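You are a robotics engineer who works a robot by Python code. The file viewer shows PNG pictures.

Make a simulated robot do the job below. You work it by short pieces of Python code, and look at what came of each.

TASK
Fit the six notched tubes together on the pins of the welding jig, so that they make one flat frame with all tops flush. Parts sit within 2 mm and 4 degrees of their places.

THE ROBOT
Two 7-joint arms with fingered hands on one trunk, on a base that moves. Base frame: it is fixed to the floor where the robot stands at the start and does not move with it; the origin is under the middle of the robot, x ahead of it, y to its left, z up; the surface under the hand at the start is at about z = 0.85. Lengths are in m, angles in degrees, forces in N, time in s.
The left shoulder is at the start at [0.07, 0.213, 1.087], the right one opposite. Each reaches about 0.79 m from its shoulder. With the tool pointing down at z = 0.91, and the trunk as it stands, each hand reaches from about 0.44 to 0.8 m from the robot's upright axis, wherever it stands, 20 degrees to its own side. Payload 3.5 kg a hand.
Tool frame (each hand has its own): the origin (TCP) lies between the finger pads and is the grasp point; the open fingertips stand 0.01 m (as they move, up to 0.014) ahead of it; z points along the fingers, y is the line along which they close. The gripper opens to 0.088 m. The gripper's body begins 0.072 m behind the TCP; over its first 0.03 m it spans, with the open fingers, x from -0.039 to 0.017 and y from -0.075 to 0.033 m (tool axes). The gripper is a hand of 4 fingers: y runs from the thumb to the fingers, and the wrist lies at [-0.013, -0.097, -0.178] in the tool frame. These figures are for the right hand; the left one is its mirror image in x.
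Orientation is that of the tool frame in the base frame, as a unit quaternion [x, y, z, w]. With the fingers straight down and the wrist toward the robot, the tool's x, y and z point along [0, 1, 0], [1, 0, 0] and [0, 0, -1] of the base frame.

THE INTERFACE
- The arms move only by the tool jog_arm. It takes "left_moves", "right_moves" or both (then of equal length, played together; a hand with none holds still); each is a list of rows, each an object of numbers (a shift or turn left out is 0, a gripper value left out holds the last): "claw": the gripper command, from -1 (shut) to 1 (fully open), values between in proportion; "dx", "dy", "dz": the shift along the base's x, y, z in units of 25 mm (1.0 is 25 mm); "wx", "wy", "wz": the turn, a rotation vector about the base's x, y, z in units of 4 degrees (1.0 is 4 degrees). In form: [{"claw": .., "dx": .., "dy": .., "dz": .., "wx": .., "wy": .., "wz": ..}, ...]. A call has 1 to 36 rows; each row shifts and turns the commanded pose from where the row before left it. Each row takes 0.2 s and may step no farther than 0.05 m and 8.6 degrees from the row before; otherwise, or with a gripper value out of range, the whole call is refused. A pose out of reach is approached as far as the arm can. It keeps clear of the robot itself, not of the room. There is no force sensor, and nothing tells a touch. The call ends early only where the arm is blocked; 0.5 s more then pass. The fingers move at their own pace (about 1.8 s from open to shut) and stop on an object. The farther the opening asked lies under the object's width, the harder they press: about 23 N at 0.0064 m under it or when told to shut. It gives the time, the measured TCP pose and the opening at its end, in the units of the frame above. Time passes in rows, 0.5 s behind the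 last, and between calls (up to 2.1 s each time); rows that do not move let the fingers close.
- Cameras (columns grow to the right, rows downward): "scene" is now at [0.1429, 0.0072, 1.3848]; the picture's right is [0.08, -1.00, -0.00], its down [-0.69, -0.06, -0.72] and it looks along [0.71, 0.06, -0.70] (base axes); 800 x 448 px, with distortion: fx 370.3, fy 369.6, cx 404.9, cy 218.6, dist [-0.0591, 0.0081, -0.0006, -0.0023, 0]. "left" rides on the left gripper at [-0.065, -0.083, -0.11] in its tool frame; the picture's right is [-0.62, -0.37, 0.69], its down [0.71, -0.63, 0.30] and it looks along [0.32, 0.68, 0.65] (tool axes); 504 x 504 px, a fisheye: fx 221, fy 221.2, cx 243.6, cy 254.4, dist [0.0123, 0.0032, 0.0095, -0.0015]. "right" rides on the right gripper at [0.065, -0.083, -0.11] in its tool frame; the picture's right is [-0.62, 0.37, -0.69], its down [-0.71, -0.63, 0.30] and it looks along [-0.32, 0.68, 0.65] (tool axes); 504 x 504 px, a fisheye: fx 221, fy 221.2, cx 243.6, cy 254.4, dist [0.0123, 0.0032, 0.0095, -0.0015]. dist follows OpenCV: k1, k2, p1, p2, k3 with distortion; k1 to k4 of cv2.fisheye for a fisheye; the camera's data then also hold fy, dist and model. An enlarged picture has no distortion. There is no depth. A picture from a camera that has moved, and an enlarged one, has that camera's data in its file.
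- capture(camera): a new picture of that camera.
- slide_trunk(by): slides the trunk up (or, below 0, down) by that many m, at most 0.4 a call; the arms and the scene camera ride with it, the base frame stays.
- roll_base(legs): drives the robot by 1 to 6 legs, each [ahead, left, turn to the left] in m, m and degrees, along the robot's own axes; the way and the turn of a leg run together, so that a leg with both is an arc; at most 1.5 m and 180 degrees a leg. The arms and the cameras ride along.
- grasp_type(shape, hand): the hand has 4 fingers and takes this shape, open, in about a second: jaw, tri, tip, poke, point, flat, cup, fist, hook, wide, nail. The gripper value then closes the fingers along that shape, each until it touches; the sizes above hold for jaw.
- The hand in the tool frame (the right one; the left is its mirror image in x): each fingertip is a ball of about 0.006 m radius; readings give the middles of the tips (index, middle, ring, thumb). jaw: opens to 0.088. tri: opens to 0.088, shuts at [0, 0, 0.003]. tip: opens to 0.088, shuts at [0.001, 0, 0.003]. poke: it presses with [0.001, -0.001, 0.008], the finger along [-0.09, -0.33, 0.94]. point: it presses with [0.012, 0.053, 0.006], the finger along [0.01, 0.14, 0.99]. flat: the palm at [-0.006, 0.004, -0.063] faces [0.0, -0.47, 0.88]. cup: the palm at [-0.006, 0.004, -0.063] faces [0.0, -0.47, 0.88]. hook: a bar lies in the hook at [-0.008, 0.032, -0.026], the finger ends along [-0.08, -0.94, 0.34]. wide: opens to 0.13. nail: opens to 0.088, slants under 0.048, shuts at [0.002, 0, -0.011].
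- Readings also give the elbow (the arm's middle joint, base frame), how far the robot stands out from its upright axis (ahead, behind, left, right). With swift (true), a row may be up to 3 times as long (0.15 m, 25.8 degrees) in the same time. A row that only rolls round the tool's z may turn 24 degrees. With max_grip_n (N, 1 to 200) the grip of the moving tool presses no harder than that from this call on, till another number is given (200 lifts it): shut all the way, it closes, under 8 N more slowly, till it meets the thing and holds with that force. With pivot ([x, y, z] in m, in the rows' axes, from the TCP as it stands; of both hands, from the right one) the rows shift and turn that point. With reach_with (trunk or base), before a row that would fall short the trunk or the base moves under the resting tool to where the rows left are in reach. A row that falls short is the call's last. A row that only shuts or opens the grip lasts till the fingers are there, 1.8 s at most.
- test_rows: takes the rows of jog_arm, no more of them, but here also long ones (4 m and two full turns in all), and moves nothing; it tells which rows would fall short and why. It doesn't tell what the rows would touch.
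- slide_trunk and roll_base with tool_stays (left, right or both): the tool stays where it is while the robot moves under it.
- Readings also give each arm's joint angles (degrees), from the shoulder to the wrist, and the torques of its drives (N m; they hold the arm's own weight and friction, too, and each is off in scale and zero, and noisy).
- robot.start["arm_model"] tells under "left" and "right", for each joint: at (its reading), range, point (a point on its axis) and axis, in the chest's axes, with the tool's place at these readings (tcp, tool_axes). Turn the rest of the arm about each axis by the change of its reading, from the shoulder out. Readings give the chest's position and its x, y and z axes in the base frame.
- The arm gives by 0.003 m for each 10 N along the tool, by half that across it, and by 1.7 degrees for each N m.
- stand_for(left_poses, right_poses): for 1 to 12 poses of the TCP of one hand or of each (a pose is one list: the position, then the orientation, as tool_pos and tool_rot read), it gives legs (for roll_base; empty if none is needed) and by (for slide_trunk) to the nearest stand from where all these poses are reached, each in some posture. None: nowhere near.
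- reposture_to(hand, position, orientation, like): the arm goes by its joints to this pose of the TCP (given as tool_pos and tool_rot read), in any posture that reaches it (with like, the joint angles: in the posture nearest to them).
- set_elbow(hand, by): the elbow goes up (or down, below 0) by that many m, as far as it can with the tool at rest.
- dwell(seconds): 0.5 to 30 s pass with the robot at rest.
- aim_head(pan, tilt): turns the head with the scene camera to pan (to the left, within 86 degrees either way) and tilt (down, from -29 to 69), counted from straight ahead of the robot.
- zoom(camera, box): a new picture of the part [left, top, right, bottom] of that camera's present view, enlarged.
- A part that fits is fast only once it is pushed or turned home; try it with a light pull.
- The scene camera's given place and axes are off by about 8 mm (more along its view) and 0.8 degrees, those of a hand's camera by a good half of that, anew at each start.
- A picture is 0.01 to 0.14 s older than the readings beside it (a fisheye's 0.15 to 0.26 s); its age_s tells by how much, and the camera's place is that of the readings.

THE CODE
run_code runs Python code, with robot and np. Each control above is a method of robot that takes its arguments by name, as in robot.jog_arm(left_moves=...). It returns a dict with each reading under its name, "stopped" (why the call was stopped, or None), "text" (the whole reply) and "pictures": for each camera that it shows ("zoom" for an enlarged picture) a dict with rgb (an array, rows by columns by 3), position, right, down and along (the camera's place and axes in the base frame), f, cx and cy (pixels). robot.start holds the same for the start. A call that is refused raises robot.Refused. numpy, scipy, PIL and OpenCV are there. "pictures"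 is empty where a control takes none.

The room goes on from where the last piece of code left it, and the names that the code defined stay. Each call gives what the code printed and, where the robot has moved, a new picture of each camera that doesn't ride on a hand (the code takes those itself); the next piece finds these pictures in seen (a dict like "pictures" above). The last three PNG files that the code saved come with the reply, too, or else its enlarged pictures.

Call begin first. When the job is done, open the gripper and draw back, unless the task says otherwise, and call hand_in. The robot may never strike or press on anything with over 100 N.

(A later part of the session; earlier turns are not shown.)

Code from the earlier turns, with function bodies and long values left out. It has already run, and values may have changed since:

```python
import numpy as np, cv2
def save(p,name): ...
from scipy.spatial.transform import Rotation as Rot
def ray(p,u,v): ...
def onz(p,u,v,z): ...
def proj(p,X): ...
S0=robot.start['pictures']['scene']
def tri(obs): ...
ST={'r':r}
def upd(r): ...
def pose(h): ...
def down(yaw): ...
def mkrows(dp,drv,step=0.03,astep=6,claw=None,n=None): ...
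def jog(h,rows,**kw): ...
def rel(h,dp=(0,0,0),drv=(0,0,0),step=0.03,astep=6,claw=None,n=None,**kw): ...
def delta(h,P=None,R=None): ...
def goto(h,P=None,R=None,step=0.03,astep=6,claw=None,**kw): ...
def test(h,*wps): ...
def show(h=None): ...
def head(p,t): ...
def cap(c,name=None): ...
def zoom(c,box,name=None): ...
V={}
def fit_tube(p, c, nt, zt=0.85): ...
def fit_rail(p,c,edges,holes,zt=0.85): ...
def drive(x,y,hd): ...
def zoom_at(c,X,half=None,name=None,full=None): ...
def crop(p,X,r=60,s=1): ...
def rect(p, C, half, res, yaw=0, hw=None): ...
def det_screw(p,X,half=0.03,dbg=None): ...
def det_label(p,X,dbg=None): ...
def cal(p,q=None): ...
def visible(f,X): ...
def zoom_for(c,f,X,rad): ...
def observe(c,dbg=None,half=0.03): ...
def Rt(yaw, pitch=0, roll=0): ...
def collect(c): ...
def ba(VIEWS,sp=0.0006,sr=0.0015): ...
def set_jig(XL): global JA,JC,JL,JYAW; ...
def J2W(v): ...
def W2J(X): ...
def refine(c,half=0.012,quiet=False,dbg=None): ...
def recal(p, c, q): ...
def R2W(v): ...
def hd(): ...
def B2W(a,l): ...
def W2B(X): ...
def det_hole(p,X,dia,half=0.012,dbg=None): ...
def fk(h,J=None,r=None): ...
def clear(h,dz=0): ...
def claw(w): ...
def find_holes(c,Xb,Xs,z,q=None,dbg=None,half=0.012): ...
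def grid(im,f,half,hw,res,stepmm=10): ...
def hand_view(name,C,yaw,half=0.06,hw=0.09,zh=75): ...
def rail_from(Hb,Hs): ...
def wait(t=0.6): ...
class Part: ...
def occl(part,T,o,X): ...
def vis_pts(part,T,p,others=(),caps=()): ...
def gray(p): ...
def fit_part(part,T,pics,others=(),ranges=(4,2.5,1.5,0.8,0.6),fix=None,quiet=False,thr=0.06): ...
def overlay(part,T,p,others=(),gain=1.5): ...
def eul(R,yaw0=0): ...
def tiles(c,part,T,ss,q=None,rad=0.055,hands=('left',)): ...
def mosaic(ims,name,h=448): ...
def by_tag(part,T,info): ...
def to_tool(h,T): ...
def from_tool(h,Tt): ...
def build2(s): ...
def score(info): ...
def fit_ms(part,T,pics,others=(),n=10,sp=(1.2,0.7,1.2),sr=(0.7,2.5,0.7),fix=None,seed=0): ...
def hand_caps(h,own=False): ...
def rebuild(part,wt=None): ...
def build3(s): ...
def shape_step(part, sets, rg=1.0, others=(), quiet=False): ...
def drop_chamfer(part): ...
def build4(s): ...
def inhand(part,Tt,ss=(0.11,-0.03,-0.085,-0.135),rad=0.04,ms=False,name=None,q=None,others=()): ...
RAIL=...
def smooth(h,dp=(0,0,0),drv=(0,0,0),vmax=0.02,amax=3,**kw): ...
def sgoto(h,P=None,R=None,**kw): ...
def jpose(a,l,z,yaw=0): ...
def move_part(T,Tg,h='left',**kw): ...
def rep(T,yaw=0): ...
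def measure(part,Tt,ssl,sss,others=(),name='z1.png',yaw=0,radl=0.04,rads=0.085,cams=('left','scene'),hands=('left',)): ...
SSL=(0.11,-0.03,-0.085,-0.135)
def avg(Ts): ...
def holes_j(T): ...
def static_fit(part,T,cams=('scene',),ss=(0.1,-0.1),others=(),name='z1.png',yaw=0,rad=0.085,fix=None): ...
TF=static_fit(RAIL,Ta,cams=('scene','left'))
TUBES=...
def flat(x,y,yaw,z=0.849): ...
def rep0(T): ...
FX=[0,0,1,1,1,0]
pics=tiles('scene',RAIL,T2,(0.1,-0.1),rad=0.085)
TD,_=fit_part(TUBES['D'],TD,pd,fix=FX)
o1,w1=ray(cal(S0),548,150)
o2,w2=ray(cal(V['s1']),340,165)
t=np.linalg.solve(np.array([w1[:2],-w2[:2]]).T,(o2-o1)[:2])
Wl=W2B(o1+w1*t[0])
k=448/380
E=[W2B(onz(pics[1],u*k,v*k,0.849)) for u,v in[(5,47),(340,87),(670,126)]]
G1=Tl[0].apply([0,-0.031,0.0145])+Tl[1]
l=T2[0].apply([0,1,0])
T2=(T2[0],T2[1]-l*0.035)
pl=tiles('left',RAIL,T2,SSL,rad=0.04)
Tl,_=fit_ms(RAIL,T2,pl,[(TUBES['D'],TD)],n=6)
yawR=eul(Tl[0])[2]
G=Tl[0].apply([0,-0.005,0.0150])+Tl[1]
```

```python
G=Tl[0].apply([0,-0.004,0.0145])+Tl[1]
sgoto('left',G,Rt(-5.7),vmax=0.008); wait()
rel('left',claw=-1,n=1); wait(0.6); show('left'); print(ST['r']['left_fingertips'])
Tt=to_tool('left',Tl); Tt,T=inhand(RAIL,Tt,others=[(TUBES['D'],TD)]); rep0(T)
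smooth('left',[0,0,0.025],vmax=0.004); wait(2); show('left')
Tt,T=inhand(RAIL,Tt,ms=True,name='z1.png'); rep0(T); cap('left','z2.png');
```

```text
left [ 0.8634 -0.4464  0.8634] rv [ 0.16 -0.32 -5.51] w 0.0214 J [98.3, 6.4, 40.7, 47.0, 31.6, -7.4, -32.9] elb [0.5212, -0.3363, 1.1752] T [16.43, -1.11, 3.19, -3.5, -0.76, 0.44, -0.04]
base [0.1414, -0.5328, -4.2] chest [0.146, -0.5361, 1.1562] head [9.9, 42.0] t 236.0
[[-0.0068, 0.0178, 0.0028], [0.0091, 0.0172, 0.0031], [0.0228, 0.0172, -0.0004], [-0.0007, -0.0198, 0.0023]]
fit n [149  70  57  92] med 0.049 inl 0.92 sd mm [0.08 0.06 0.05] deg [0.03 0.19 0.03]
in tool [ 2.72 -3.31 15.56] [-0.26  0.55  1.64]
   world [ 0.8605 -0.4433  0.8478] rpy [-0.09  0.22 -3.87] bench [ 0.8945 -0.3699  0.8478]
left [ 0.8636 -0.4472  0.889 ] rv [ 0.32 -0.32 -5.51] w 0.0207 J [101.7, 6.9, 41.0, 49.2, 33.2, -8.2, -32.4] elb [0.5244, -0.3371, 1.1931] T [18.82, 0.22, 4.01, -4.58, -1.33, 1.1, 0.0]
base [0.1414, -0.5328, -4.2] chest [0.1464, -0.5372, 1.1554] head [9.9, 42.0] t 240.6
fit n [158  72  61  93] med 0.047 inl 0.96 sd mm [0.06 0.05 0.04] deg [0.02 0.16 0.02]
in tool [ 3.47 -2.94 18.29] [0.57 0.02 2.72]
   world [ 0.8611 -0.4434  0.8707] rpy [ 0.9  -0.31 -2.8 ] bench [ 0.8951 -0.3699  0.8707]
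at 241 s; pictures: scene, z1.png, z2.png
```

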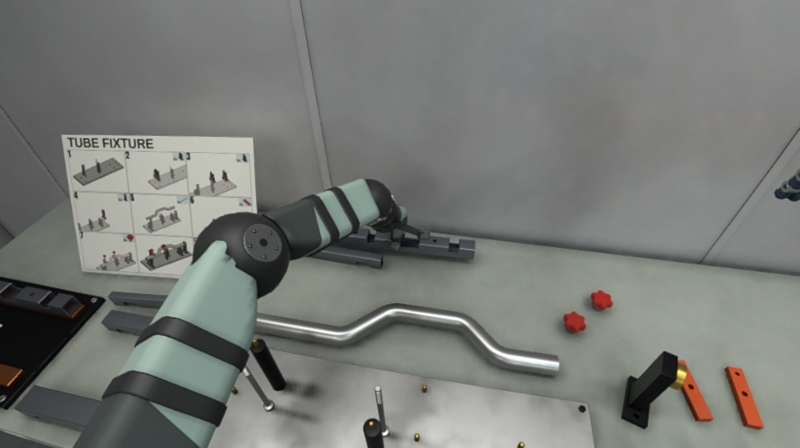

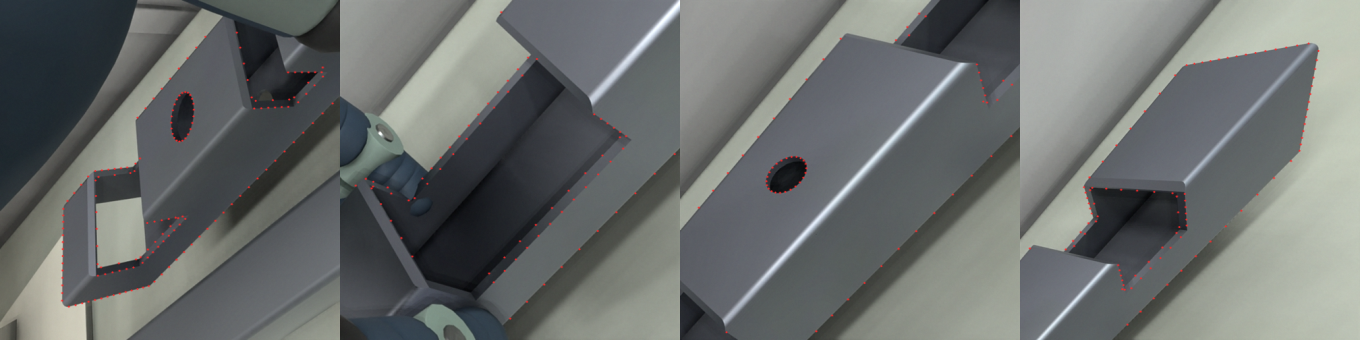

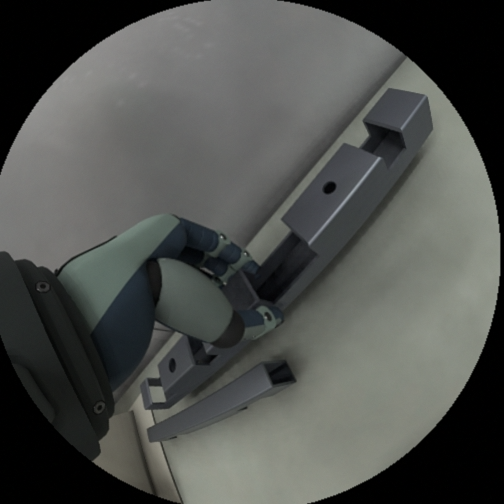

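```python
smooth('left',[0,0,-0.024],vmax=0.004); wait(0.6)
rel('left',claw=claw(0.044),n=1); wait(0.6)
Tl=flat(T[1][0],T[1][1],eul(T[0])[2])
pl=tiles('left',RAIL,Tl,SSL,rad=0.04); Tl,_=fit_ms(RAIL,Tl,pl,[(TUBES['D'],TD)],n=4); rep0(Tl); show('left')
G=Tl[0].apply([0.002,-0.002,0.012])+Tl[1]; print(G-pose('left')[0])
sgoto('left',G,Rt(eul(Tl[0])[2]-1.8),vmax=0.004); wait()
rel('left',claw=-1,n=1); wait(0.6); show('left'); print(ST['r']['left_fingertips'])
Tt=to_tool('left',Tl); Tt,T=inhand(RAIL,Tt,others=[(TUBES['D'],TD)]); rep0(T)
smooth('left',[0,0,0.025],vmax=0.004); wait(2); show('left')
Tt,T=inhand(RAIL,Tt,ms=True,name='z1.png'); rep0(T)
```

```text
fit n [145  85  61  95] med 0.048 inl 0.87 sd mm [0.08 0.05 0.05] deg [0.02 0.18 0.02]
   world [ 0.8624 -0.444   0.8491] rpy [-0.09  0.32 -3.31] bench [ 0.8965 -0.3704  0.8491]
left [ 0.8627 -0.4475  0.8629] rv [ 0.24 -0.24 -5.59] w 0.0438 J [98.3, 6.0, 40.2, 46.7, 31.3, -7.6, -32.4] elb [0.5246, -0.3378, 1.1797] T [16.52, -0.31, 2.83, -3.48, -0.75, 0.61, -0.05]
base [0.1413, -0.5328, -4.2] chest [0.1469, -0.5369, 1.1548] head [9.9, 42.0] t 245.7
[ 0.0016  0.0014 -0.0018]
left [ 0.863  -0.4453  0.861 ] rv [-0.41  0.08 -5.27] w 0.0201 J [97.7, 6.0, 40.1, 45.3, 31.1, -8.9, -32.4] elb [0.5237, -0.3394, 1.1685] T [17.15, 1.37, 2.39, -4.0, -0.44, 0.95, -0.01]
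base [0.1413, -0.5328, -4.2] chest [0.1468, -0.5371, 1.1548] head [9.9, 42.0] t 249.3
[[-0.0051, 0.017, 0.0029], [0.0097, 0.0154, 0.0024], [0.023, 0.0152, 0.0008], [-0.0004, -0.0209, 0.0031]]
fit n [143  79  56  93] med 0.049 inl 0.93 sd mm [0.07 0.05 0.05] deg [0.02 0.18 0.02]
in tool [ 1.14 -1.96 12.33] [0.36 0.05 2.28]
   world [ 0.8611 -0.4441  0.8487] rpy [-0.04  0.13 -2.99] bench [ 0.8952 -0.3706  0.8487]
left [ 0.864  -0.4446  0.8871] rv [-0.41  0.08 -5.11] w 0.0192 J [101.3, 6.6, 40.4, 47.9, 32.9, -9.7, -31.9] elb [0.5224, -0.3353, 1.1907] T [18.98, -0.06, 3.74, -4.68, -1.33, 1.07, 0.03]
base [0.1414, -0.5328, -4.2] chest [0.1462, -0.5363, 1.1547] head [9.9, 42.0] t 253.8
fit n [152  83  62  93] med 0.045 inl 0.96 sd mm [0.06 0.05 0.04] deg [0.02 0.16 0.02]
in tool [ 1.61 -1.05 13.43] [ 1.23 -0.1   2.31]
   world [ 0.8631 -0.443   0.8737] rpy [ 0.83 -0.02 -2.79] bench [ 0.897  -0.3694  0.8737]
at 254 s; pictures: scene, z1.png
```

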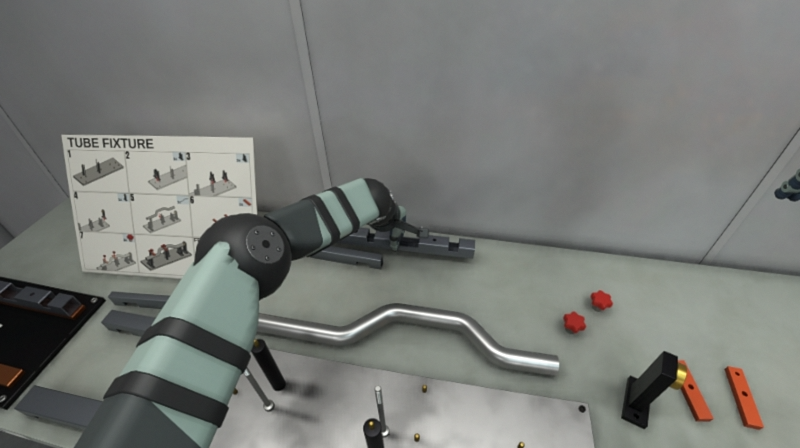

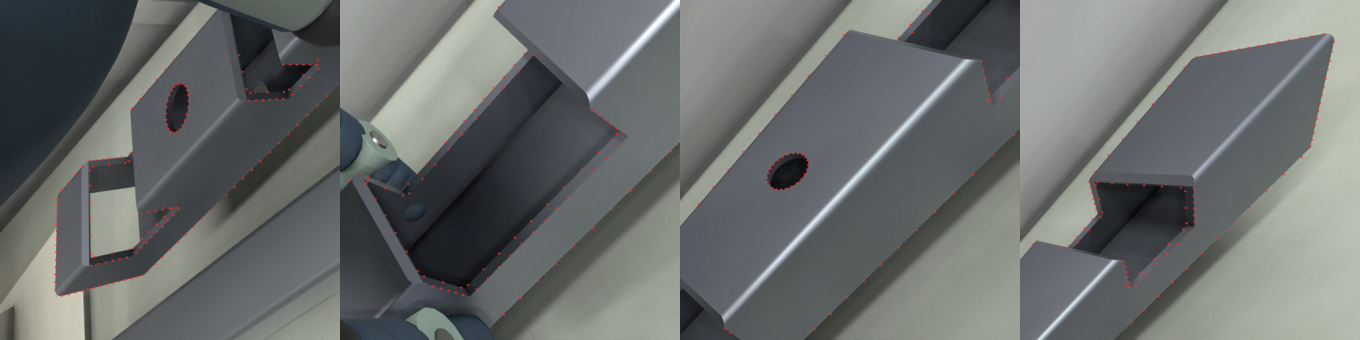

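```python
smooth('left',[-0.02,-0.01,0.10],vmax=0.015)
smooth('left',[-0.04,-0.01,0.13],vmax=0.02)
sgoto('left',R2W([0.55,0.10,1.12]),None,vmax=0.02); wait(); show('left'); Tt,T=inhand(RAIL,Tt)
drive(*B2W(-0.03,-0.52),hd()); wait(); Tt,T=inhand(RAIL,Tt)
drive(*B2W(-0.08,0.21),-4.8); head(12,50); wait(); show(); Tt,T=inhand(RAIL,Tt,name='z1.png'); rep(T)
```

```text
left [ 0.6972 -0.4754  1.1191] rv [-0.32  0.16 -5.11] w 0.019 J [141.9, 20.2, 57.2, 97.0, 60.3, -10.8, -14.7] elb [0.4209, -0.2639, 1.3709] T [13.0, -0.04, 6.32, -4.81, -0.73, 1.23, -0.02]
base [0.1414, -0.5328, -4.2] chest [0.145, -0.5368, 1.1559] head [9.9, 42.0] t 261.4
fit n [95 61 21 53] med 0.186 inl 0.59 sd mm [0.16 0.11 0.13] deg [0.08 0.43 0.04]
in tool [ 1.1  -1.97 14.34] [ 2.26 -0.41  2.36]
fit n [158  72  62  96] med 0.049 inl 0.96 sd mm [0.07 0.05 0.04] deg [0.02 0.18 0.02]
in tool [ 2.53 -1.98 15.7 ] [ 3.71 -0.23  2.57]
left [0.5041 0.2673 1.1193] rv [-0.32  0.16 -6.  ] w 0.0192 J [141.9, 20.2, 57.2, 97.0, 60.3, -10.8, -14.7] elb [0.233, 0.479, 1.3704] T [13.17, 0.3, 6.43, -4.73, -0.7, 1.23, 0.0]
right [ 0.3769 -0.1533  1.2407] rv [ 0.32  0.32 -5.11] w 0.0876 J [170.0, 47.0, 45.1, 94.8, 77.1, -27.0, -50.5] elb [0.0365, -0.2104, 1.3652] T [9.07, -6.34, 6.35, -2.65, -0.96, 0.33, -0.04]
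base [-0.0501, 0.216, -5.2] chest [-0.0476, 0.2135, 1.1558] head [12.0, 50.1] t 270.5
fit n [76 52 31 64] med 0.157 inl 0.56 sd mm [0.12 0.08 0.13] deg [0.06 0.36 0.03]
in tool [ 3.09 -2.34 14.18] [3.75 0.32 2.59]
   jig frame mm [ -60.34  -74.5  1105.11] rpy [3.42 0.48 1.38]
at 271 s; pictures: scene, z1.png
```

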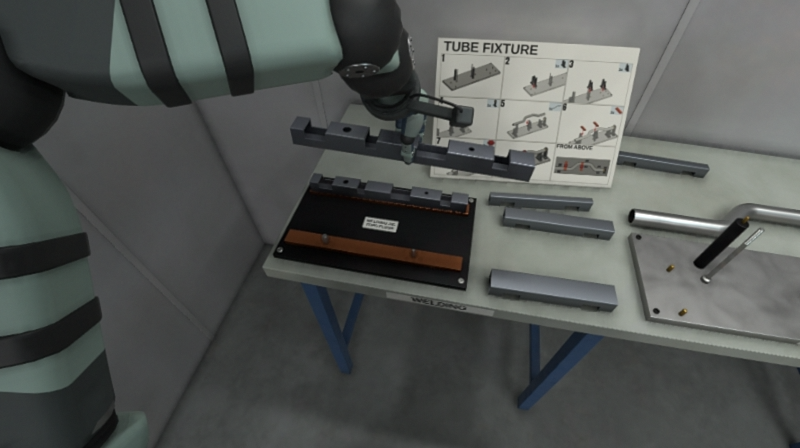

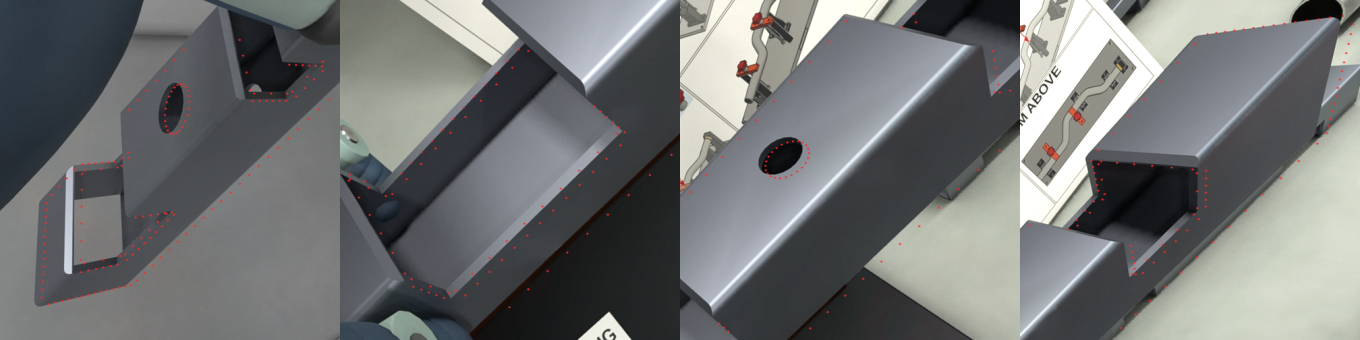

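```python
Tt=(Tt[0]*Rot.from_euler('x',1.0,degrees=True),Tt[1]+[0,0.001,0.001])
Tt,T=inhand(RAIL,Tt,ms=True); rep(T)
move_part(T,jpose(-0.07,0,0.96)); wait(1.5); Tt,T=inhand(RAIL,Tt,ms=True,name='z1.png'); rep(T); show('left')
```

```text
fit n [149  71  59  97] med 0.05 inl 0.96 sd mm [0.08 0.05 0.05] deg [0.03 0.19 0.02]
in tool [ 3.41 -1.29 13.01] [ 4.12 -0.02  2.93]
   jig frame mm [ -59.28  -74.2  1106.27] rpy [3.79 0.14 1.72]
fit n [146  82  61  96] med 0.047 inl 0.95 sd mm [0.06 0.05 0.05] deg [0.02 0.16 0.02]
in tool [ 2.45 -2.   13.88] [ 5.4  -0.02  3.34]
   jig frame mm [-69.81  -1.37 959.36] rpy [ 1.35 -0.22  0.51]
left [0.5004 0.3425 0.9734] rv [-4.06 -0.16 -7.62] w 0.0191 J [129.0, 38.3, 47.8, 112.4, 46.1, 11.7, -21.6] elb [0.2548, 0.5673, 1.2939] T [13.74, -3.35, 8.5, -2.91, -1.25, 1.12, 0.03]
base [-0.0501, 0.2159, -5.2] chest [-0.0472, 0.215, 1.1544] head [12.0, 50.1] t 275.9
at 276 s; pictures: scene, z1.png
```

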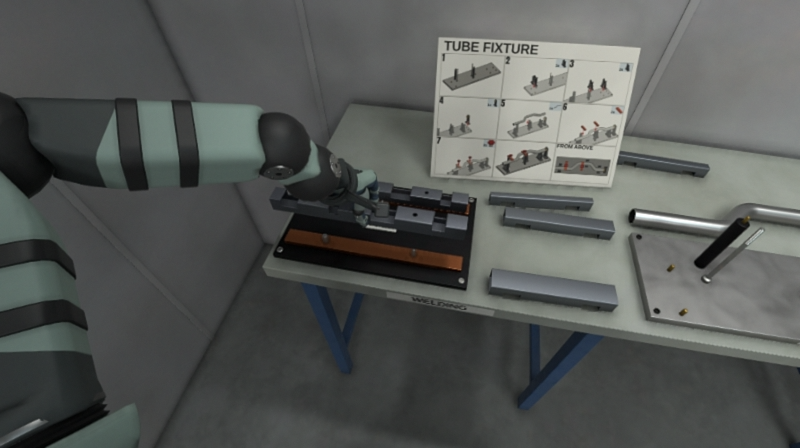

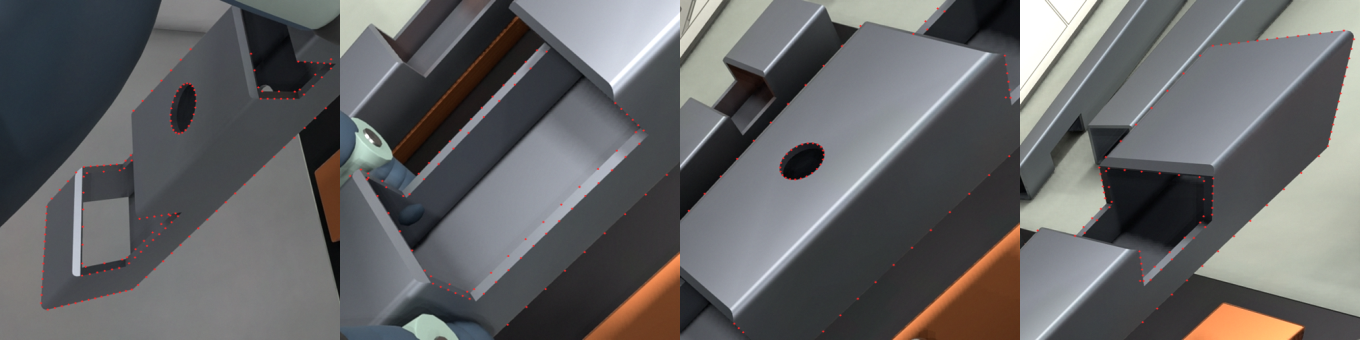

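```python
def fit_auto(part,T,pics,others=(),fix=None):
    T2,info=fit_part(part,T,pics,others,ranges=(2,1.5,1.0,0.8,0.6,0.6),quiet=True,fix=fix)
    if (np.abs(info['e'])<0.25).mean()<0.85: T2,info=fit_ms(part,T,pics,others,fix=fix)
    else: T2,info=fit_part(part,T2,pics,others,ranges=(0.6,),fix=fix)
    return T2,info
def measure(part,Tt,ssl,sss,others=(),name='z1.png',yaw=0,radl=0.04,rads=0.085,cams=('left','scene'),hands=('left',)):
    T=from_tool('left',Tt); out={}; ims=[]
    for c in cams:
        q=refine(c); ss=ssl if c=='left' else sss
        pics=tiles(c,part,T,ss,q=q,rad=radl if c!='scene' else rads,hands=hands)
        Tc,info=fit_auto(part,T,pics,others); rep(Tc,yaw); out[c]=(Tc,pics); ims+=[overlay(part,Tc,p,others) for p in pics]
        if c=='left': T=Tc
    if name: mosaic(ims,name,h=300)
    return T,out
move_part(T,jpose(-0.07,0,0.900),vmax=0.01); wait(4)
T,M=measure(RAIL,Tt,SSL,(0.1,-0.1)); Tt=to_tool('left',T); Ta=avg([M['left'][0],M['scene'][0]]); holes_j(Ta)
```

```text
refine left ['sNL'] [-1.49 -0.42 -0.  ] [ 0.02 -0.05  0.06] rms 0.18
fit n [147  76  61  96] med 0.05 inl 0.95 sd mm [0.07 0.05 0.05] deg [0.02 0.18 0.02]
   jig frame mm [-70.44   0.75 899.25] rpy [-0.08  0.39  0.16]
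refine scene ['sNL', 'sNR', 'sFR'] [-0.03 -0.07 -0.03] [ 0.01 -0.    0.01] rms 0.14
fit n [ 62 152] med 0.052 inl 0.96 sd mm [0.3  0.09 0.4 ] deg [0.13 0.44 0.09]
   jig frame mm [-69.74   0.39 899.61] rpy [ 0.02 -0.3   0.28]
holes (bottom) in jig frame [[-70.4, 92.6, 899.4], [-69.8, -82.4, 899.5]]
at 282 s; pictures: scene, z1.png
```

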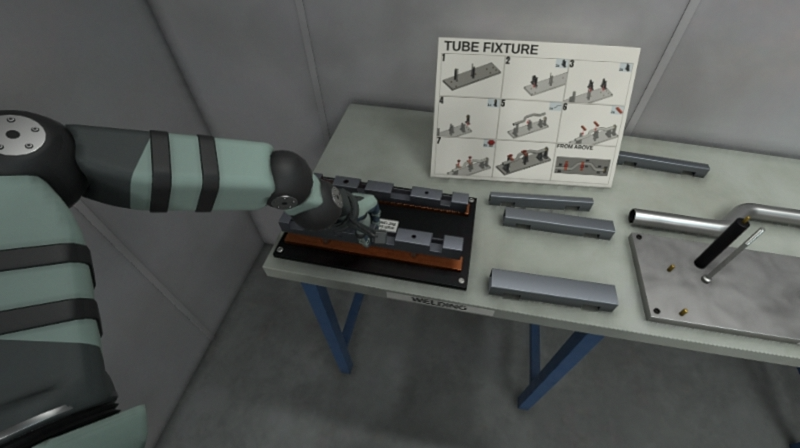

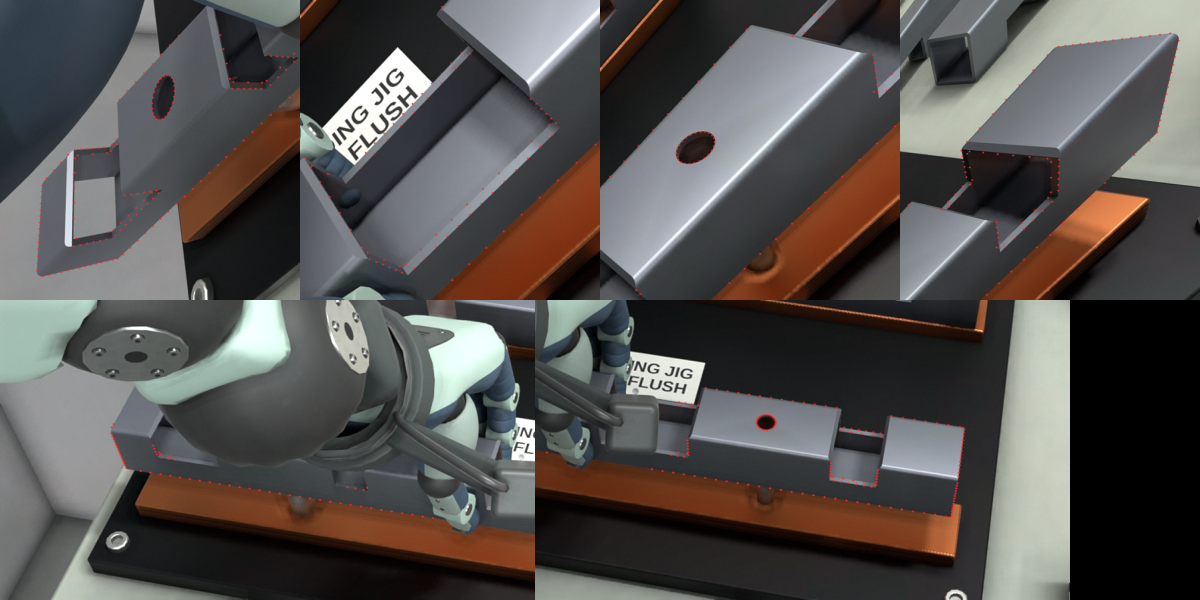

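```python
smooth('left',-JL*0.0006+[0,0,-0.008],vmax=0.0012); wait(2.5)
T,M=measure(RAIL,Tt,SSL,(0.1,-0.1),name=None); Tt=to_tool('left',T); Ta=avg([M['left'][0],M['scene'][0]]); holes_j(Ta)
Hh=W2J(Ta[0].apply([[0,.092,0],[0,-.083,0]])+Ta[1])[:,:2]-np.array([[-.0701,.0918],[-.0702,-.0832]])
if np.linalg.norm(Hh,axis=1).max()<0.0016:
    smooth('left',[0,0,-0.008],vmax=0.001); wait(1)
    T,M=measure(RAIL,Tt,SSL,(0.1,-0.1),name=None); Tt=to_tool('left',T); Ta=avg([M['left'][0],M['scene'][0]]); holes_j(Ta)
show('left')
mosaic([overlay(RAIL,M['scene'][0],p) for p in M['scene'][1]],'z1.png',h=300)
```

```text
refine left ['sNL'] [ 0.67 -0.11  0.35] [ 0.02  0.03 -0.03] rms 0.11
fit n [148  77  59  97] med 0.05 inl 0.95 sd mm [0.07 0.05 0.05] deg [0.03 0.18 0.02]
   jig frame mm [-71.28   0.72 890.61] rpy [-0.11  0.4   0.11]
refine scene ['sNL', 'sNR', 'sFR'] [-0.03 -0.03 -0.03] [ 0.   -0.    0.01] rms 0.13
fit n [ 52 152] med 0.086 inl 0.91 sd mm [0.33 0.11 0.43] deg [0.14 0.36 0.1 ]
   jig frame mm [-70.8    0.11 890.58] rpy [-0.03  0.32  0.25]
holes (bottom) in jig frame [[-71.3, 92.4, 890.5], [-70.8, -82.6, 890.7]]
refine left ['sNL'] [ 0.39 -0.36  0.53] [ 0.04  0.03 -0.01] rms 0.11
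fit n [147  65  49  84] med 0.048 inl 0.95 sd mm [0.07 0.06 0.05] deg [0.03 0.17 0.02]
   jig frame mm [-71.12   0.08 886.72] rpy [-1.26  0.17 -1.09]
refine scene ['sNL', 'sNR', 'sFR'] [-0.03 -0.04 -0.02] [0.01 0.   0.01] rms 0.15
fit n [ 47 164] med 0.054 inl 0.91 sd mm [0.37 0.13 0.47] deg [0.14 0.37 0.1 ]
   jig frame mm [-70.89  -0.48 886.92] rpy [-1.23  0.28 -1.02]
holes (bottom) in jig frame [[-69.3, 91.8, 884.8], [-72.5, -83.2, 888.6]]
left [0.4997 0.3433 0.9019] rv [-5.68  0.32 -8.19] w 0.0194 J [119.2, 38.6, 43.8, 110.9, 36.3, 19.5, -26.0] elb [0.2757, 0.5716, 1.2538] T [10.99, -2.92, 6.02, -1.38, -1.19, 0.16, -0.04]
base [-0.0501, 0.2159, -5.2] chest [-0.048, 0.2152, 1.1557] head [12.0, 50.1] t 290.8
at 291 s; pictures: scene, z1.png
```

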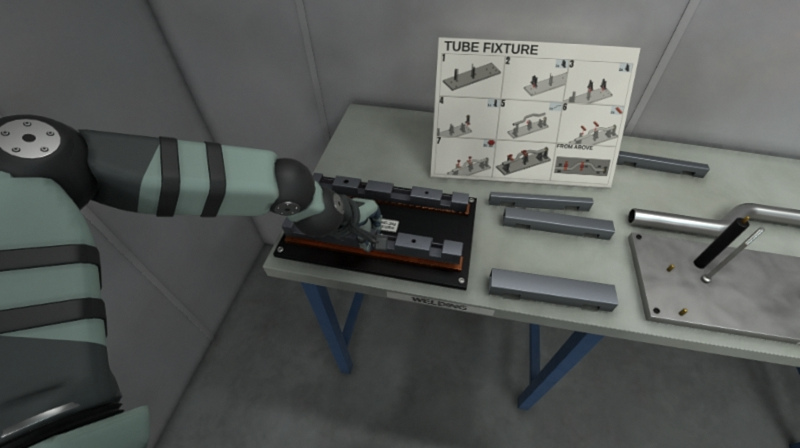

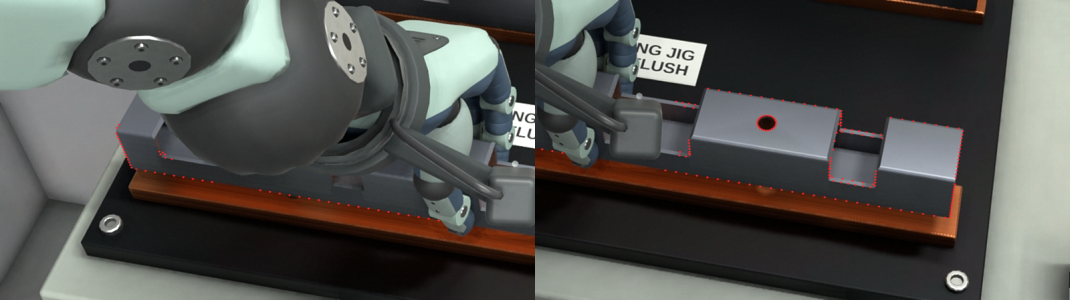

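```python
smooth('left',[0,0,0.0035],vmax=0.001)
smooth('left',JA*0.0011,[0,0,0.7],vmax=0.0005,amax=0.2); wait(1.5); show('left')
T,M=measure(RAIL,Tt,SSL,(0.1,-0.1),name=None); Tt=to_tool('left',T); Ta=avg([M['left'][0],M['scene'][0]]); holes_j(Ta)
mosaic([overlay(RAIL,M['scene'][0],p) for p in M['scene'][1]],'z1.png',h=300)
```

```text
left [0.5004 0.3418 0.9026] rv [-5.43  0.57 -7.62] w 0.0193 J [119.4, 38.2, 44.0, 110.8, 36.9, 19.2, -25.0] elb [0.277, 0.5704, 1.2584] T [13.65, -2.51, 8.35, -2.09, -1.51, 1.0, -0.03]
base [-0.0501, 0.216, -5.2] chest [-0.0469, 0.2153, 1.1544] head [12.0, 50.1] t 295.0
refine left ['sNL'] [ 0.9   0.57 -0.23] [-0.03  0.03 -0.05] rms 0.15
fit n [151  70  62  95] med 0.047 inl 0.95 sd mm [0.07 0.05 0.04] deg [0.02 0.17 0.02]
   jig frame mm [-69.48  -2.05 888.14] rpy [-0.12  0.19  1.09]
refine scene ['sNL', 'sNR', 'sFR'] [-0.02 -0.04 -0.01] [0.   0.   0.01] rms 0.12
fit n [ 60 146] med 0.051 inl 0.95 sd mm [0.34 0.1  0.43] deg [0.14 0.35 0.11]
   jig frame mm [-69.33  -1.77 887.63] rpy [-0.1   0.19  0.69]
holes (bottom) in jig frame [[-70.8, 90.1, 887.7], [-68.1, -84.9, 888.0]]
at 295 s; pictures: scene, z1.png
```

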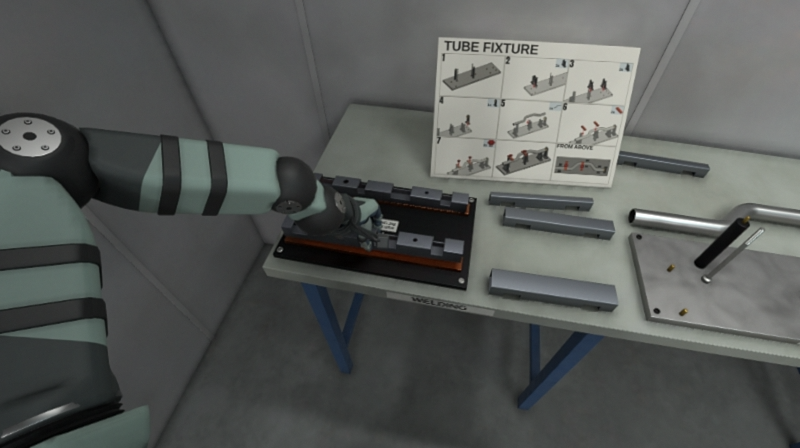

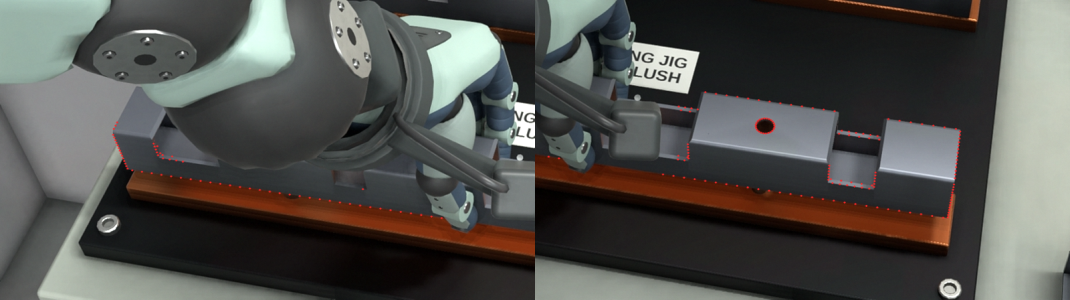

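```python
smooth('left',JL*0.0016-JA*0.0006+[0,0,0.0003],[0,0,-0.4],vmax=0.0004,amax=0.1); wait(1.5)
def holes_err(Ta,a): 
    return W2J(Ta[0].apply([[0,.092,0],[0,-.083,0]])+Ta[1])[:,:2]-np.array([[a,.0918],[a,-.0832]])
T,M=measure(RAIL,Tt,SSL,(0.1,-0.1),name=None); Tt=to_tool('left',T); Ta=avg([M['left'][0],M['scene'][0]]); holes_j(Ta)
if np.linalg.norm(holes_err(Ta,-.0701),axis=1).max()<0.0016:
    smooth('left',[0,0,-0.005],vmax=0.001); wait(1)
    T,M=measure(RAIL,Tt,SSL,(0.1,-0.1),name=None); Tt=to_tool('left',T); Ta=avg([M['left'][0],M['scene'][0]]); holes_j(Ta)
show('left')
mosaic([overlay(RAIL,M['scene'][0],p) for p in M['scene'][1]],'z1.png',h=300)
```

```text
refine left ['sNL'] [-0.54 -0.52  0.3 ] [ 0.04 -0.02  0.03] rms 0.11
fit n [147  73  55  91] med 0.048 inl 0.95 sd mm [0.07 0.05 0.04] deg [0.02 0.18 0.02]
   jig frame mm [-70.91  -0.84 887.63] rpy [-0.2   0.22  0.58]
refine scene ['sNL', 'sNR', 'sFR'] [-0.02 -0.03 -0.01] [ 0.   -0.    0.01] rms 0.12
fit n [ 55 140] med 0.051 inl 0.97 sd mm [0.34 0.1  0.44] deg [0.14 0.35 0.11]
   jig frame mm [-70.44  -0.39 887.21] rpy [-0.14  0.17  0.62]
holes (bottom) in jig frame [[-71.6, 91.4, 887.1], [-69.8, -83.6, 887.7]]
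refine left ['sNL'] [ 1.   -0.15  0.54] [ 0.03  0.05 -0.04] rms 0.15
fit n [142  80  59  94] med 0.047 inl 0.95 sd mm [0.06 0.05 0.04] deg [0.02 0.16 0.02]
   jig frame mm [-70.35  -0.16 883.04] rpy [ 0.29 -0.27  0.07]
refine scene ['sNL', 'sNR', 'sFR'] [-0.01 -0.03  0.05] [0. 0. 0.] rms 0.1
fit n [ 42 152] med 0.053 inl 0.97 sd mm [0.33 0.11 0.45] deg [0.15 0.38 0.1 ]
   jig frame mm [-70.18   0.33 882.25] rpy [ 0.39 -0.1   0.03]
holes (bottom) in jig frame [[-70.4, 92.1, 883.2], [-70.2, -82.9, 882.2]]
left [0.5003 0.3452 0.8965] rv [-5.51  0.49 -7.62] w 0.0193 J [118.9, 38.5, 43.5, 111.0, 36.2, 20.0, -25.5] elb [0.2794, 0.5709, 1.2497] T [12.92, -2.87, 7.95, -0.95, -1.06, 0.27, -0.01]
base [-0.0501, 0.2159, -5.2] chest [-0.047, 0.2147, 1.1557] head [12.0, 50.1] t 300.7
at 301 s; pictures: scene, z1.png
```

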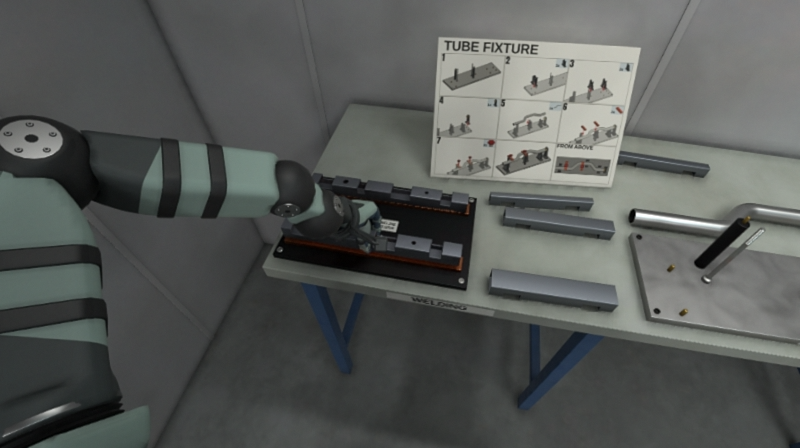

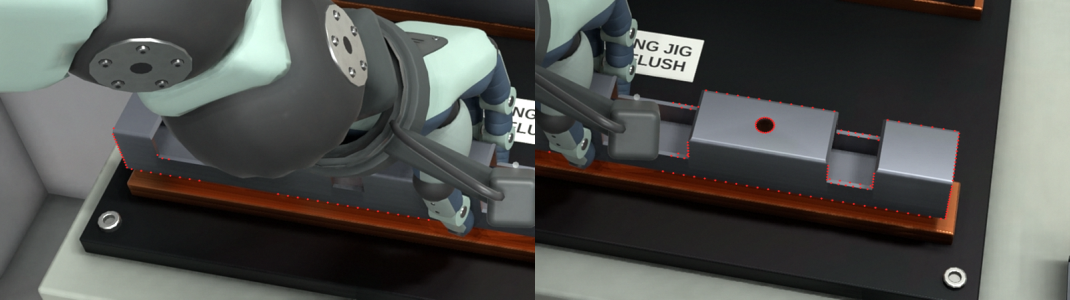

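```python
smooth('left',JA*0.0005-JL*0.0003+[0,0,-0.0125],vmax=0.0015); wait(1)
T,M=measure(RAIL,Tt,SSL,(0.1,-0.1),name=None); Tt=to_tool('left',T); Ta=avg([M['left'][0],M['scene'][0]]); holes_j(Ta)
show('left')
mosaic([overlay(RAIL,M['scene'][0],p) for p in M['scene'][1]],'z1.png',h=300)
```

```text
no landmarks left
fit n [151  74  62  96] med 0.05 inl 0.95 sd mm [0.07 0.06 0.05] deg [0.02 0.18 0.02]
   jig frame mm [-70.19   0.76 870.34] rpy [-0.1  -0.07  0.06]
refine scene ['sNL', 'sNR', 'sFR'] [-0.02 -0.04  0.07] [ 0.  0. -0.] rms 0.14
fit n [ 35 153] med 0.054 inl 0.98 sd mm [0.32 0.1  0.46] deg [0.14 0.41 0.1 ]
   jig frame mm [-69.71   0.17 870.11] rpy [ 0.2  -0.33  0.16]
holes (bottom) in jig frame [[-70.1, 92.5, 870.3], [-69.8, -82.5, 870.1]]
left [0.4998 0.3446 0.8853] rv [-5.44  0.57 -7.71] w 0.019 J [117.1, 38.2, 42.9, 110.1, 34.4, 20.8, -26.5] elb [0.2811, 0.5649, 1.2457] T [12.32, -1.74, 5.97, -1.8, -0.37, 0.74, -0.06]
base [-0.0501, 0.2159, -5.2] chest [-0.0476, 0.2146, 1.1547] head [12.0, 50.1] t 304.6
at 305 s; pictures: scene, z1.png
```

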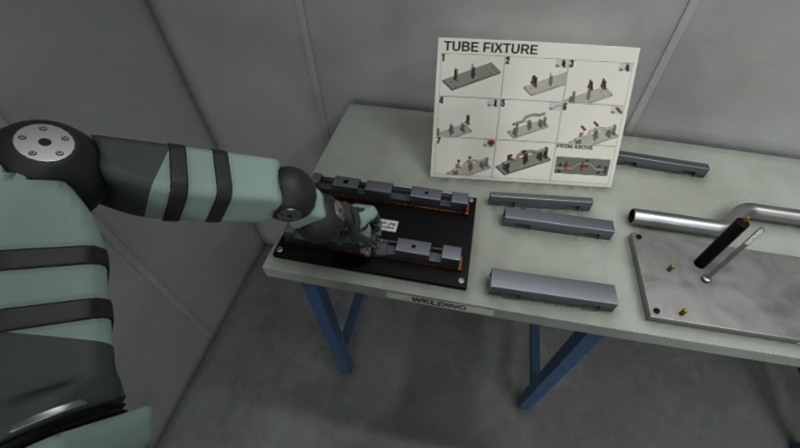

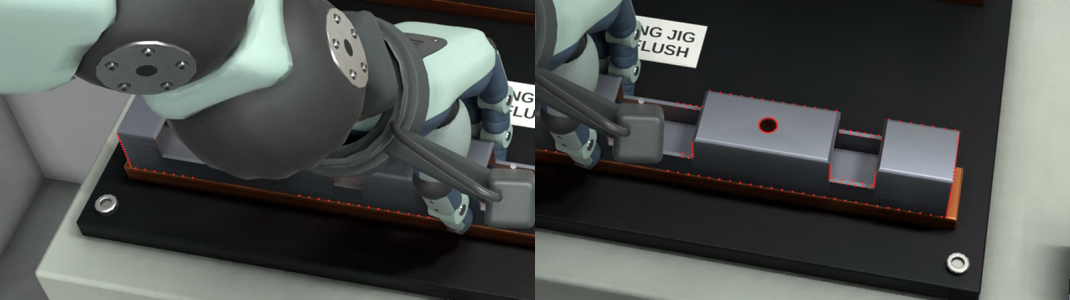

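```python
rel('left',claw=claw(0.05),n=1); wait(0.5)
smooth('left',[0,0,0.06],vmax=0.012); sgoto('left',J2W([-0.05,0.14,1.10]),Rt(JYAW),vmax=0.04,amax=6); wait(); show('left')
TN=static_fit(RAIL,Ta,cams=('scene','left'),others=[(RAIL,TF)],name=None)
TF=static_fit(RAIL,TF,cams=('scene','left'),others=[(RAIL,TN)],name=None)
TP={'A':flat(0.449,0.008,-3.3),'B':flat(0.608,-0.0246,-3.7),'C':flat(0.6675,0.004,1.6),'D':TD}
ims=[]
for k in 'ABC':
    oth=[(TUBES[j],TP[j]) for j in 'ABC' if j!=k]
    pd=tiles('scene',TUBES[k],TP[k],(0.0,),rad=0.125)+[cal(V['A0'] if k=='A' else V['BC0'])]
    TP[k],info=fit_auto(TUBES[k],TP[k],pd,oth,fix=FX); rep0(TP[k]); by_tag(TUBES[k],TP[k],info); ims.append(overlay(TUBES[k],TP[k],pd[0],oth))
mosaic(ims,'z1.png',h=380)
```

```text
left [0.529  0.4837 1.1002] rv [-0.16 -0.16 -5.11] w 0.0491 J [147.3, 48.4, 42.4, 96.1, 56.7, -9.9, -44.7] elb [0.1898, 0.6155, 1.324] T [10.28, -7.85, 6.86, -3.01, -0.99, 0.48, -0.07]
base [-0.0501, 0.216, -5.2] chest [-0.0482, 0.2147, 1.1572] head [12.0, 50.1] t 311.9
refine scene ['sNL', 'sNR', 'sFR', 'l0', 'l1', 'l2', 'l3'] [-0.07 -0.02  0.07] [-0.   -0.   -0.01] rms 0.29
refine left ['sNL', 'l0', 'l1', 'l2', 'l3'] [0.59 0.12 0.77] [-0.    0.02  0.01] rms 0.15
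fit n [265 228 211] med 0.096 inl 0.92 sd mm [0.1  0.05 0.14] deg [0.07 0.17 0.04]
   jig frame mm [-70.32   0.11 870.72] rpy [-0.05 -0.17  0.02]
refine scene ['sNL', 'sNR', 'sFR', 'l0', 'l1', 'l2', 'l3'] [-0.07 -0.02  0.08] [-0.   -0.   -0.01] rms 0.3
refine left ['sNL', 'l0', 'l1', 'l2', 'l3'] [0.59 0.12 0.78] [-0.    0.02  0.01] rms 0.15
fit n [286 234 210 227] med 0.106 inl 0.83 sd mm [0.1  0.03 0.09] deg [0.05 0.19 0.03]
   jig frame mm [ 69.65  -0.18 870.64] rpy [-0.15 -0.16 -0.02]
fit n [254 189] med 0.12 inl 0.79 sd mm [0.05 0.05 0.  ] deg [0.   0.   0.04]
   world [0.4488 0.0083 0.849 ] rpy [ 0.   -0.   -3.38] bench [0.4466 0.0457 0.849 ]
y0 98 -0.17 | y1 12 -0.14 | y2 12 -0.06 | y3 11 0.05 | y4 12 0.1 | y5 64 0.09 | 
fit n [237 183] med 0.149 inl 0.73 sd mm [0.06 0.04 0.  ] deg [0.   0.   0.05]
   world [ 0.6091 -0.0245  0.849 ] rpy [ 0.    0.   -3.74] bench [0.609  0.0265 0.849 ]
y0 83 -0.15 | y1 12 -0.15 | y2 12 -0.08 | y3 12 -0.0 | y4 12 0.05 | y5 56 0.06 | 
fit n [206 170] med 0.15 inl 0.65 sd mm [0.06 0.05 0.  ] deg [0.   0.   0.06]
   world [0.668  0.0042 0.849 ] rpy [0.   0.   1.66] bench [0.6654 0.06   0.849 ]
y0 60 -0.21 | y1 12 -0.06 | y2 12 -0.03 | y3 12 0.05 | y4 12 0.13 | y5 40 0.09 |
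at 312 s; pictures: scene, z1.png
```

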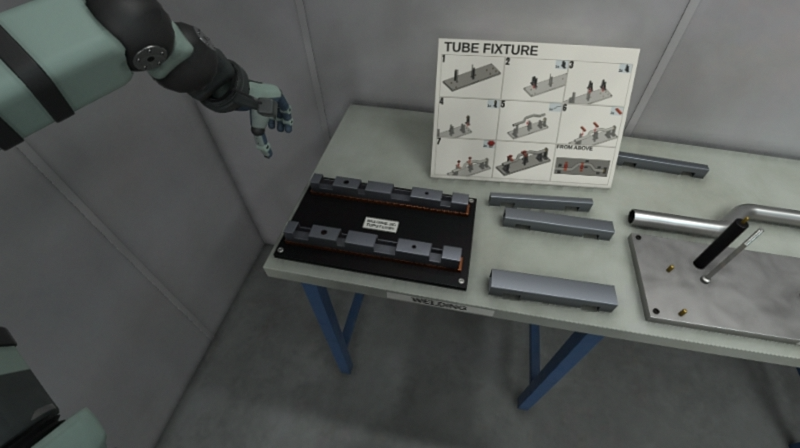

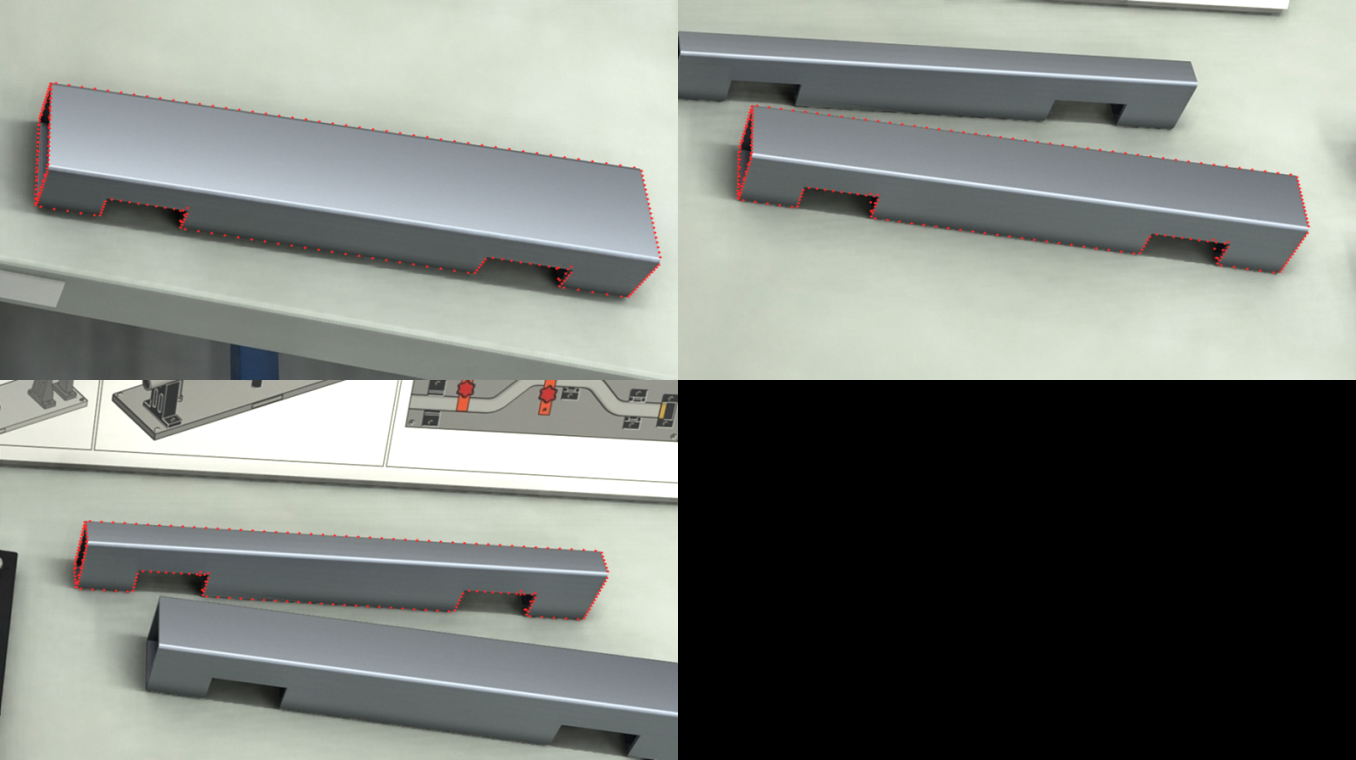

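```python
SLOT=dict(B=0.135,C=0.055,A=-0.030,D=-0.125); ZB=0.8707
class Asm: pass
def make_asm(items):
    s=Asm(); s.r=0.0018; s.H=0.03; s.boxes=[]; L=[[] for _ in range(6)]
    for part,yaw,t in items:
        R=Rot.from_euler('z',yaw,degrees=True); t=np.array(t,float)
        for lo,hi in part.boxes: c=R.apply([lo,hi])+t; s.boxes.append((c.min(0),c.max(0)))
        for i,a in enumerate((R.apply(part.P)+t,R.apply(part.T),R.apply(part.N1),R.apply(part.N2),part.rnd,part.tag)): L[i].append(a)
    s.P,s.T,s.N1,s.N2,s.rnd,s.tag=[np.concatenate(a) for a in L]; return s
ITEMS=[(RAIL,0,(-0.0703,0.0001,0)),(RAIL,0,(0.0697,-0.0002,0))]; ASM=make_asm(ITEMS); TJ=jpose(0,0,ZB)
drive(*B2W(-0.07,0.05),-4.8); wait(); show()
for k in 'ABC':
    y=eul(TP[k][0])[2]-1.8; G=TP[k][0].apply([0,-0.0035,0.02])+TP[k][1]
    test('left',(G+[0,0,0.15],Rt(y)),(G,None),(G+[0,0,0.13],None),(J2W([-0.02,-0.18,1.0]),Rt(-30)),(J2W([0,SLOT[k],1.0]),Rt(-96.6)),(J2W([0,SLOT[k],0.89]),None))
```

```text
left [0.5137 0.3205 1.0995] rv [-0.16 -0.16 -5.11] w 0.0491 J [147.3, 48.4, 42.4, 96.1, 56.6, -9.9, -44.7] elb [0.1699, 0.4505, 1.3215] T [10.13, -7.57, 6.69, -2.84, -0.98, 0.46, -0.08]
right [ 0.3604 -0.3148  1.2407] rv [ 0.08  0.24 -5.19] w 0.0876 J [169.9, 47.1, 45.1, 94.9, 76.9, -26.8, -50.4] elb [0.0234, -0.3713, 1.3666] T [8.8, -6.7, 6.65, -2.65, -1.01, 0.37, 0.0]
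base [-0.0697, 0.0516, -5.2] chest [-0.064, 0.0535, 1.1568] head [12.0, 50.1] t 314.4
every row is in reach
left fingertips at the last pose, as now bent (base frame): [[0.557, 0.28, 0.887], [0.571, 0.278, 0.888], [0.586, 0.276, 0.891], [0.57, 0.342, 0.889]]
left hand would fall short: row 5, 6 (row 5: the arm is stretched; short by 0.077 m and 16.0 degrees; no clear posture reaches the last pose from here; it does with the base 0.2 m ahead and 0.0 to the left; with reach_with the robot looks for a place from which the rows are in reach)
left fingertips at the last pose, as now bent (base frame): [[0.571, 0.444, 0.887], [0.585, 0.442, 0.888], [0.6, 0.441, 0.891], [0.583, 0.506, 0.889]]
left hand would fall short: row 1, 2, 3, 5, 6 (row 1: the arm is stretched; short by 0.012 m and 0.0 degrees; no clear posture reaches the last pose from here; it does with the base 0.1 m ahead and 0.0 to the left; it does with the tool turned by [19.0, -24.0, 0.0] degrees about the base axes; with reach_with the robot looks for a place from which the rows are in reach)
left fingertips at the last pose, as now bent (base frame): [[0.564, 0.364, 0.887], [0.578, 0.363, 0.888], [0.593, 0.361, 0.891], [0.577, 0.426, 0.889]]
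at 314 s; pictures: scene
```

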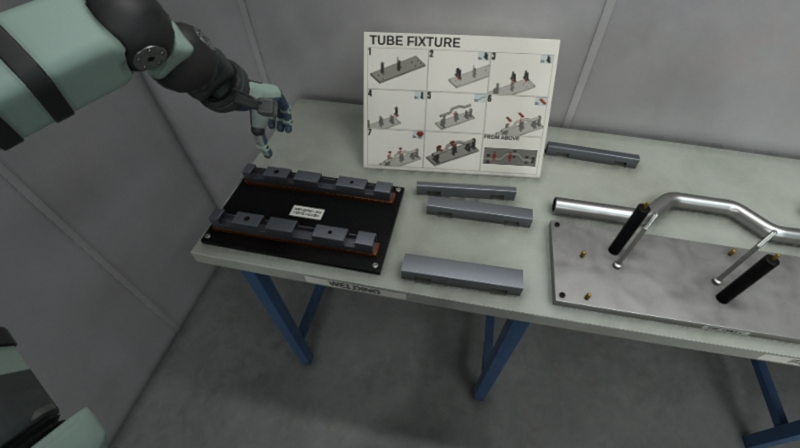

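```python
SST=(0.085,-0.0,-0.055,-0.095)
def hover(k,others=()):
    part=TUBES[k]; y=eul(TP[k][0])[2]-1.5; G=TP[k][0].apply([0,-0.0035,0.02])+TP[k][1]
    rel('left',claw=claw(part.W+0.016),n=1)
    sgoto('left',G+[0,0,0.13],Rt(y),vmax=0.04,amax=6); sgoto('left',G+[0,0,0.033],Rt(y),vmax=0.02); wait(); show('left')
    pl=tiles('left',part,TP[k],SST,rad=0.04); Tl,info=fit_auto(part,TP[k],pl,others); rep0(Tl); rep0(TP[k]); by_tag(part,Tl,info)
    mosaic([overlay(part,Tl,p,others) for p in pl],'z1.png',h=300); return Tl
def grip(k,Tl,others=(),s0=-0.0035):
    part=TUBES[k]; y=eul(Tl[0])[2]-1.5; G=Tl[0].apply([0.0015,s0,0.0])+Tl[1]+[0,0,0.02]
    sgoto('left',G,Rt(y),vmax=0.008); wait()
    rel('left',claw=-1,n=1); wait(0.6); show('left'); print(ST['r']['left_fingertips'])
    Tt=to_tool('left',Tl); Tt,T=inhand(part,Tt,ss=SST,ms=True,others=others); rep0(T)
    smooth('left',[0,0,0.025],vmax=0.004); wait(1.5)
    Tt,T=inhand(part,Tt,ss=SST,ms=True,name='z1.png',others=others); rep0(T); return Tt,T
Tl=hover('A'); cap('left','z2.png');
```

```text
left [0.45   0.0041 0.9057] rv [ 0.16  0.16 -5.03] w 0.0553 J [117.2, -0.5, 53.0, 99.7, 55.0, 15.6, 8.8] elb [0.2908, 0.2055, 1.2742] T [13.12, 2.06, 5.21, -2.22, 0.21, 0.55, -0.05]
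base [-0.0697, 0.0516, -5.2] chest [-0.0653, 0.0505, 1.1563] head [12.0, 50.1] t 320.8
fit n [63 18 28 60] med 0.04 inl 0.96 sd mm [0.12 0.07 0.13] deg [0.12 0.32 0.06]
   world [0.4482 0.0084 0.8483] rpy [ 0.14 -0.15 -3.33] bench [0.446  0.0458 0.8483]
   world [0.4488 0.0083 0.849 ] rpy [ 0.   -0.   -3.38] bench [0.4466 0.0457 0.849 ]
y0 31 0.0 | y1 6 0.14 | y2 6 0.21 | y3 6 0.05 | y4 6 0.0 | y5 32 -0.01 |
at 321 s; pictures: scene, z1.png, z2.png
```

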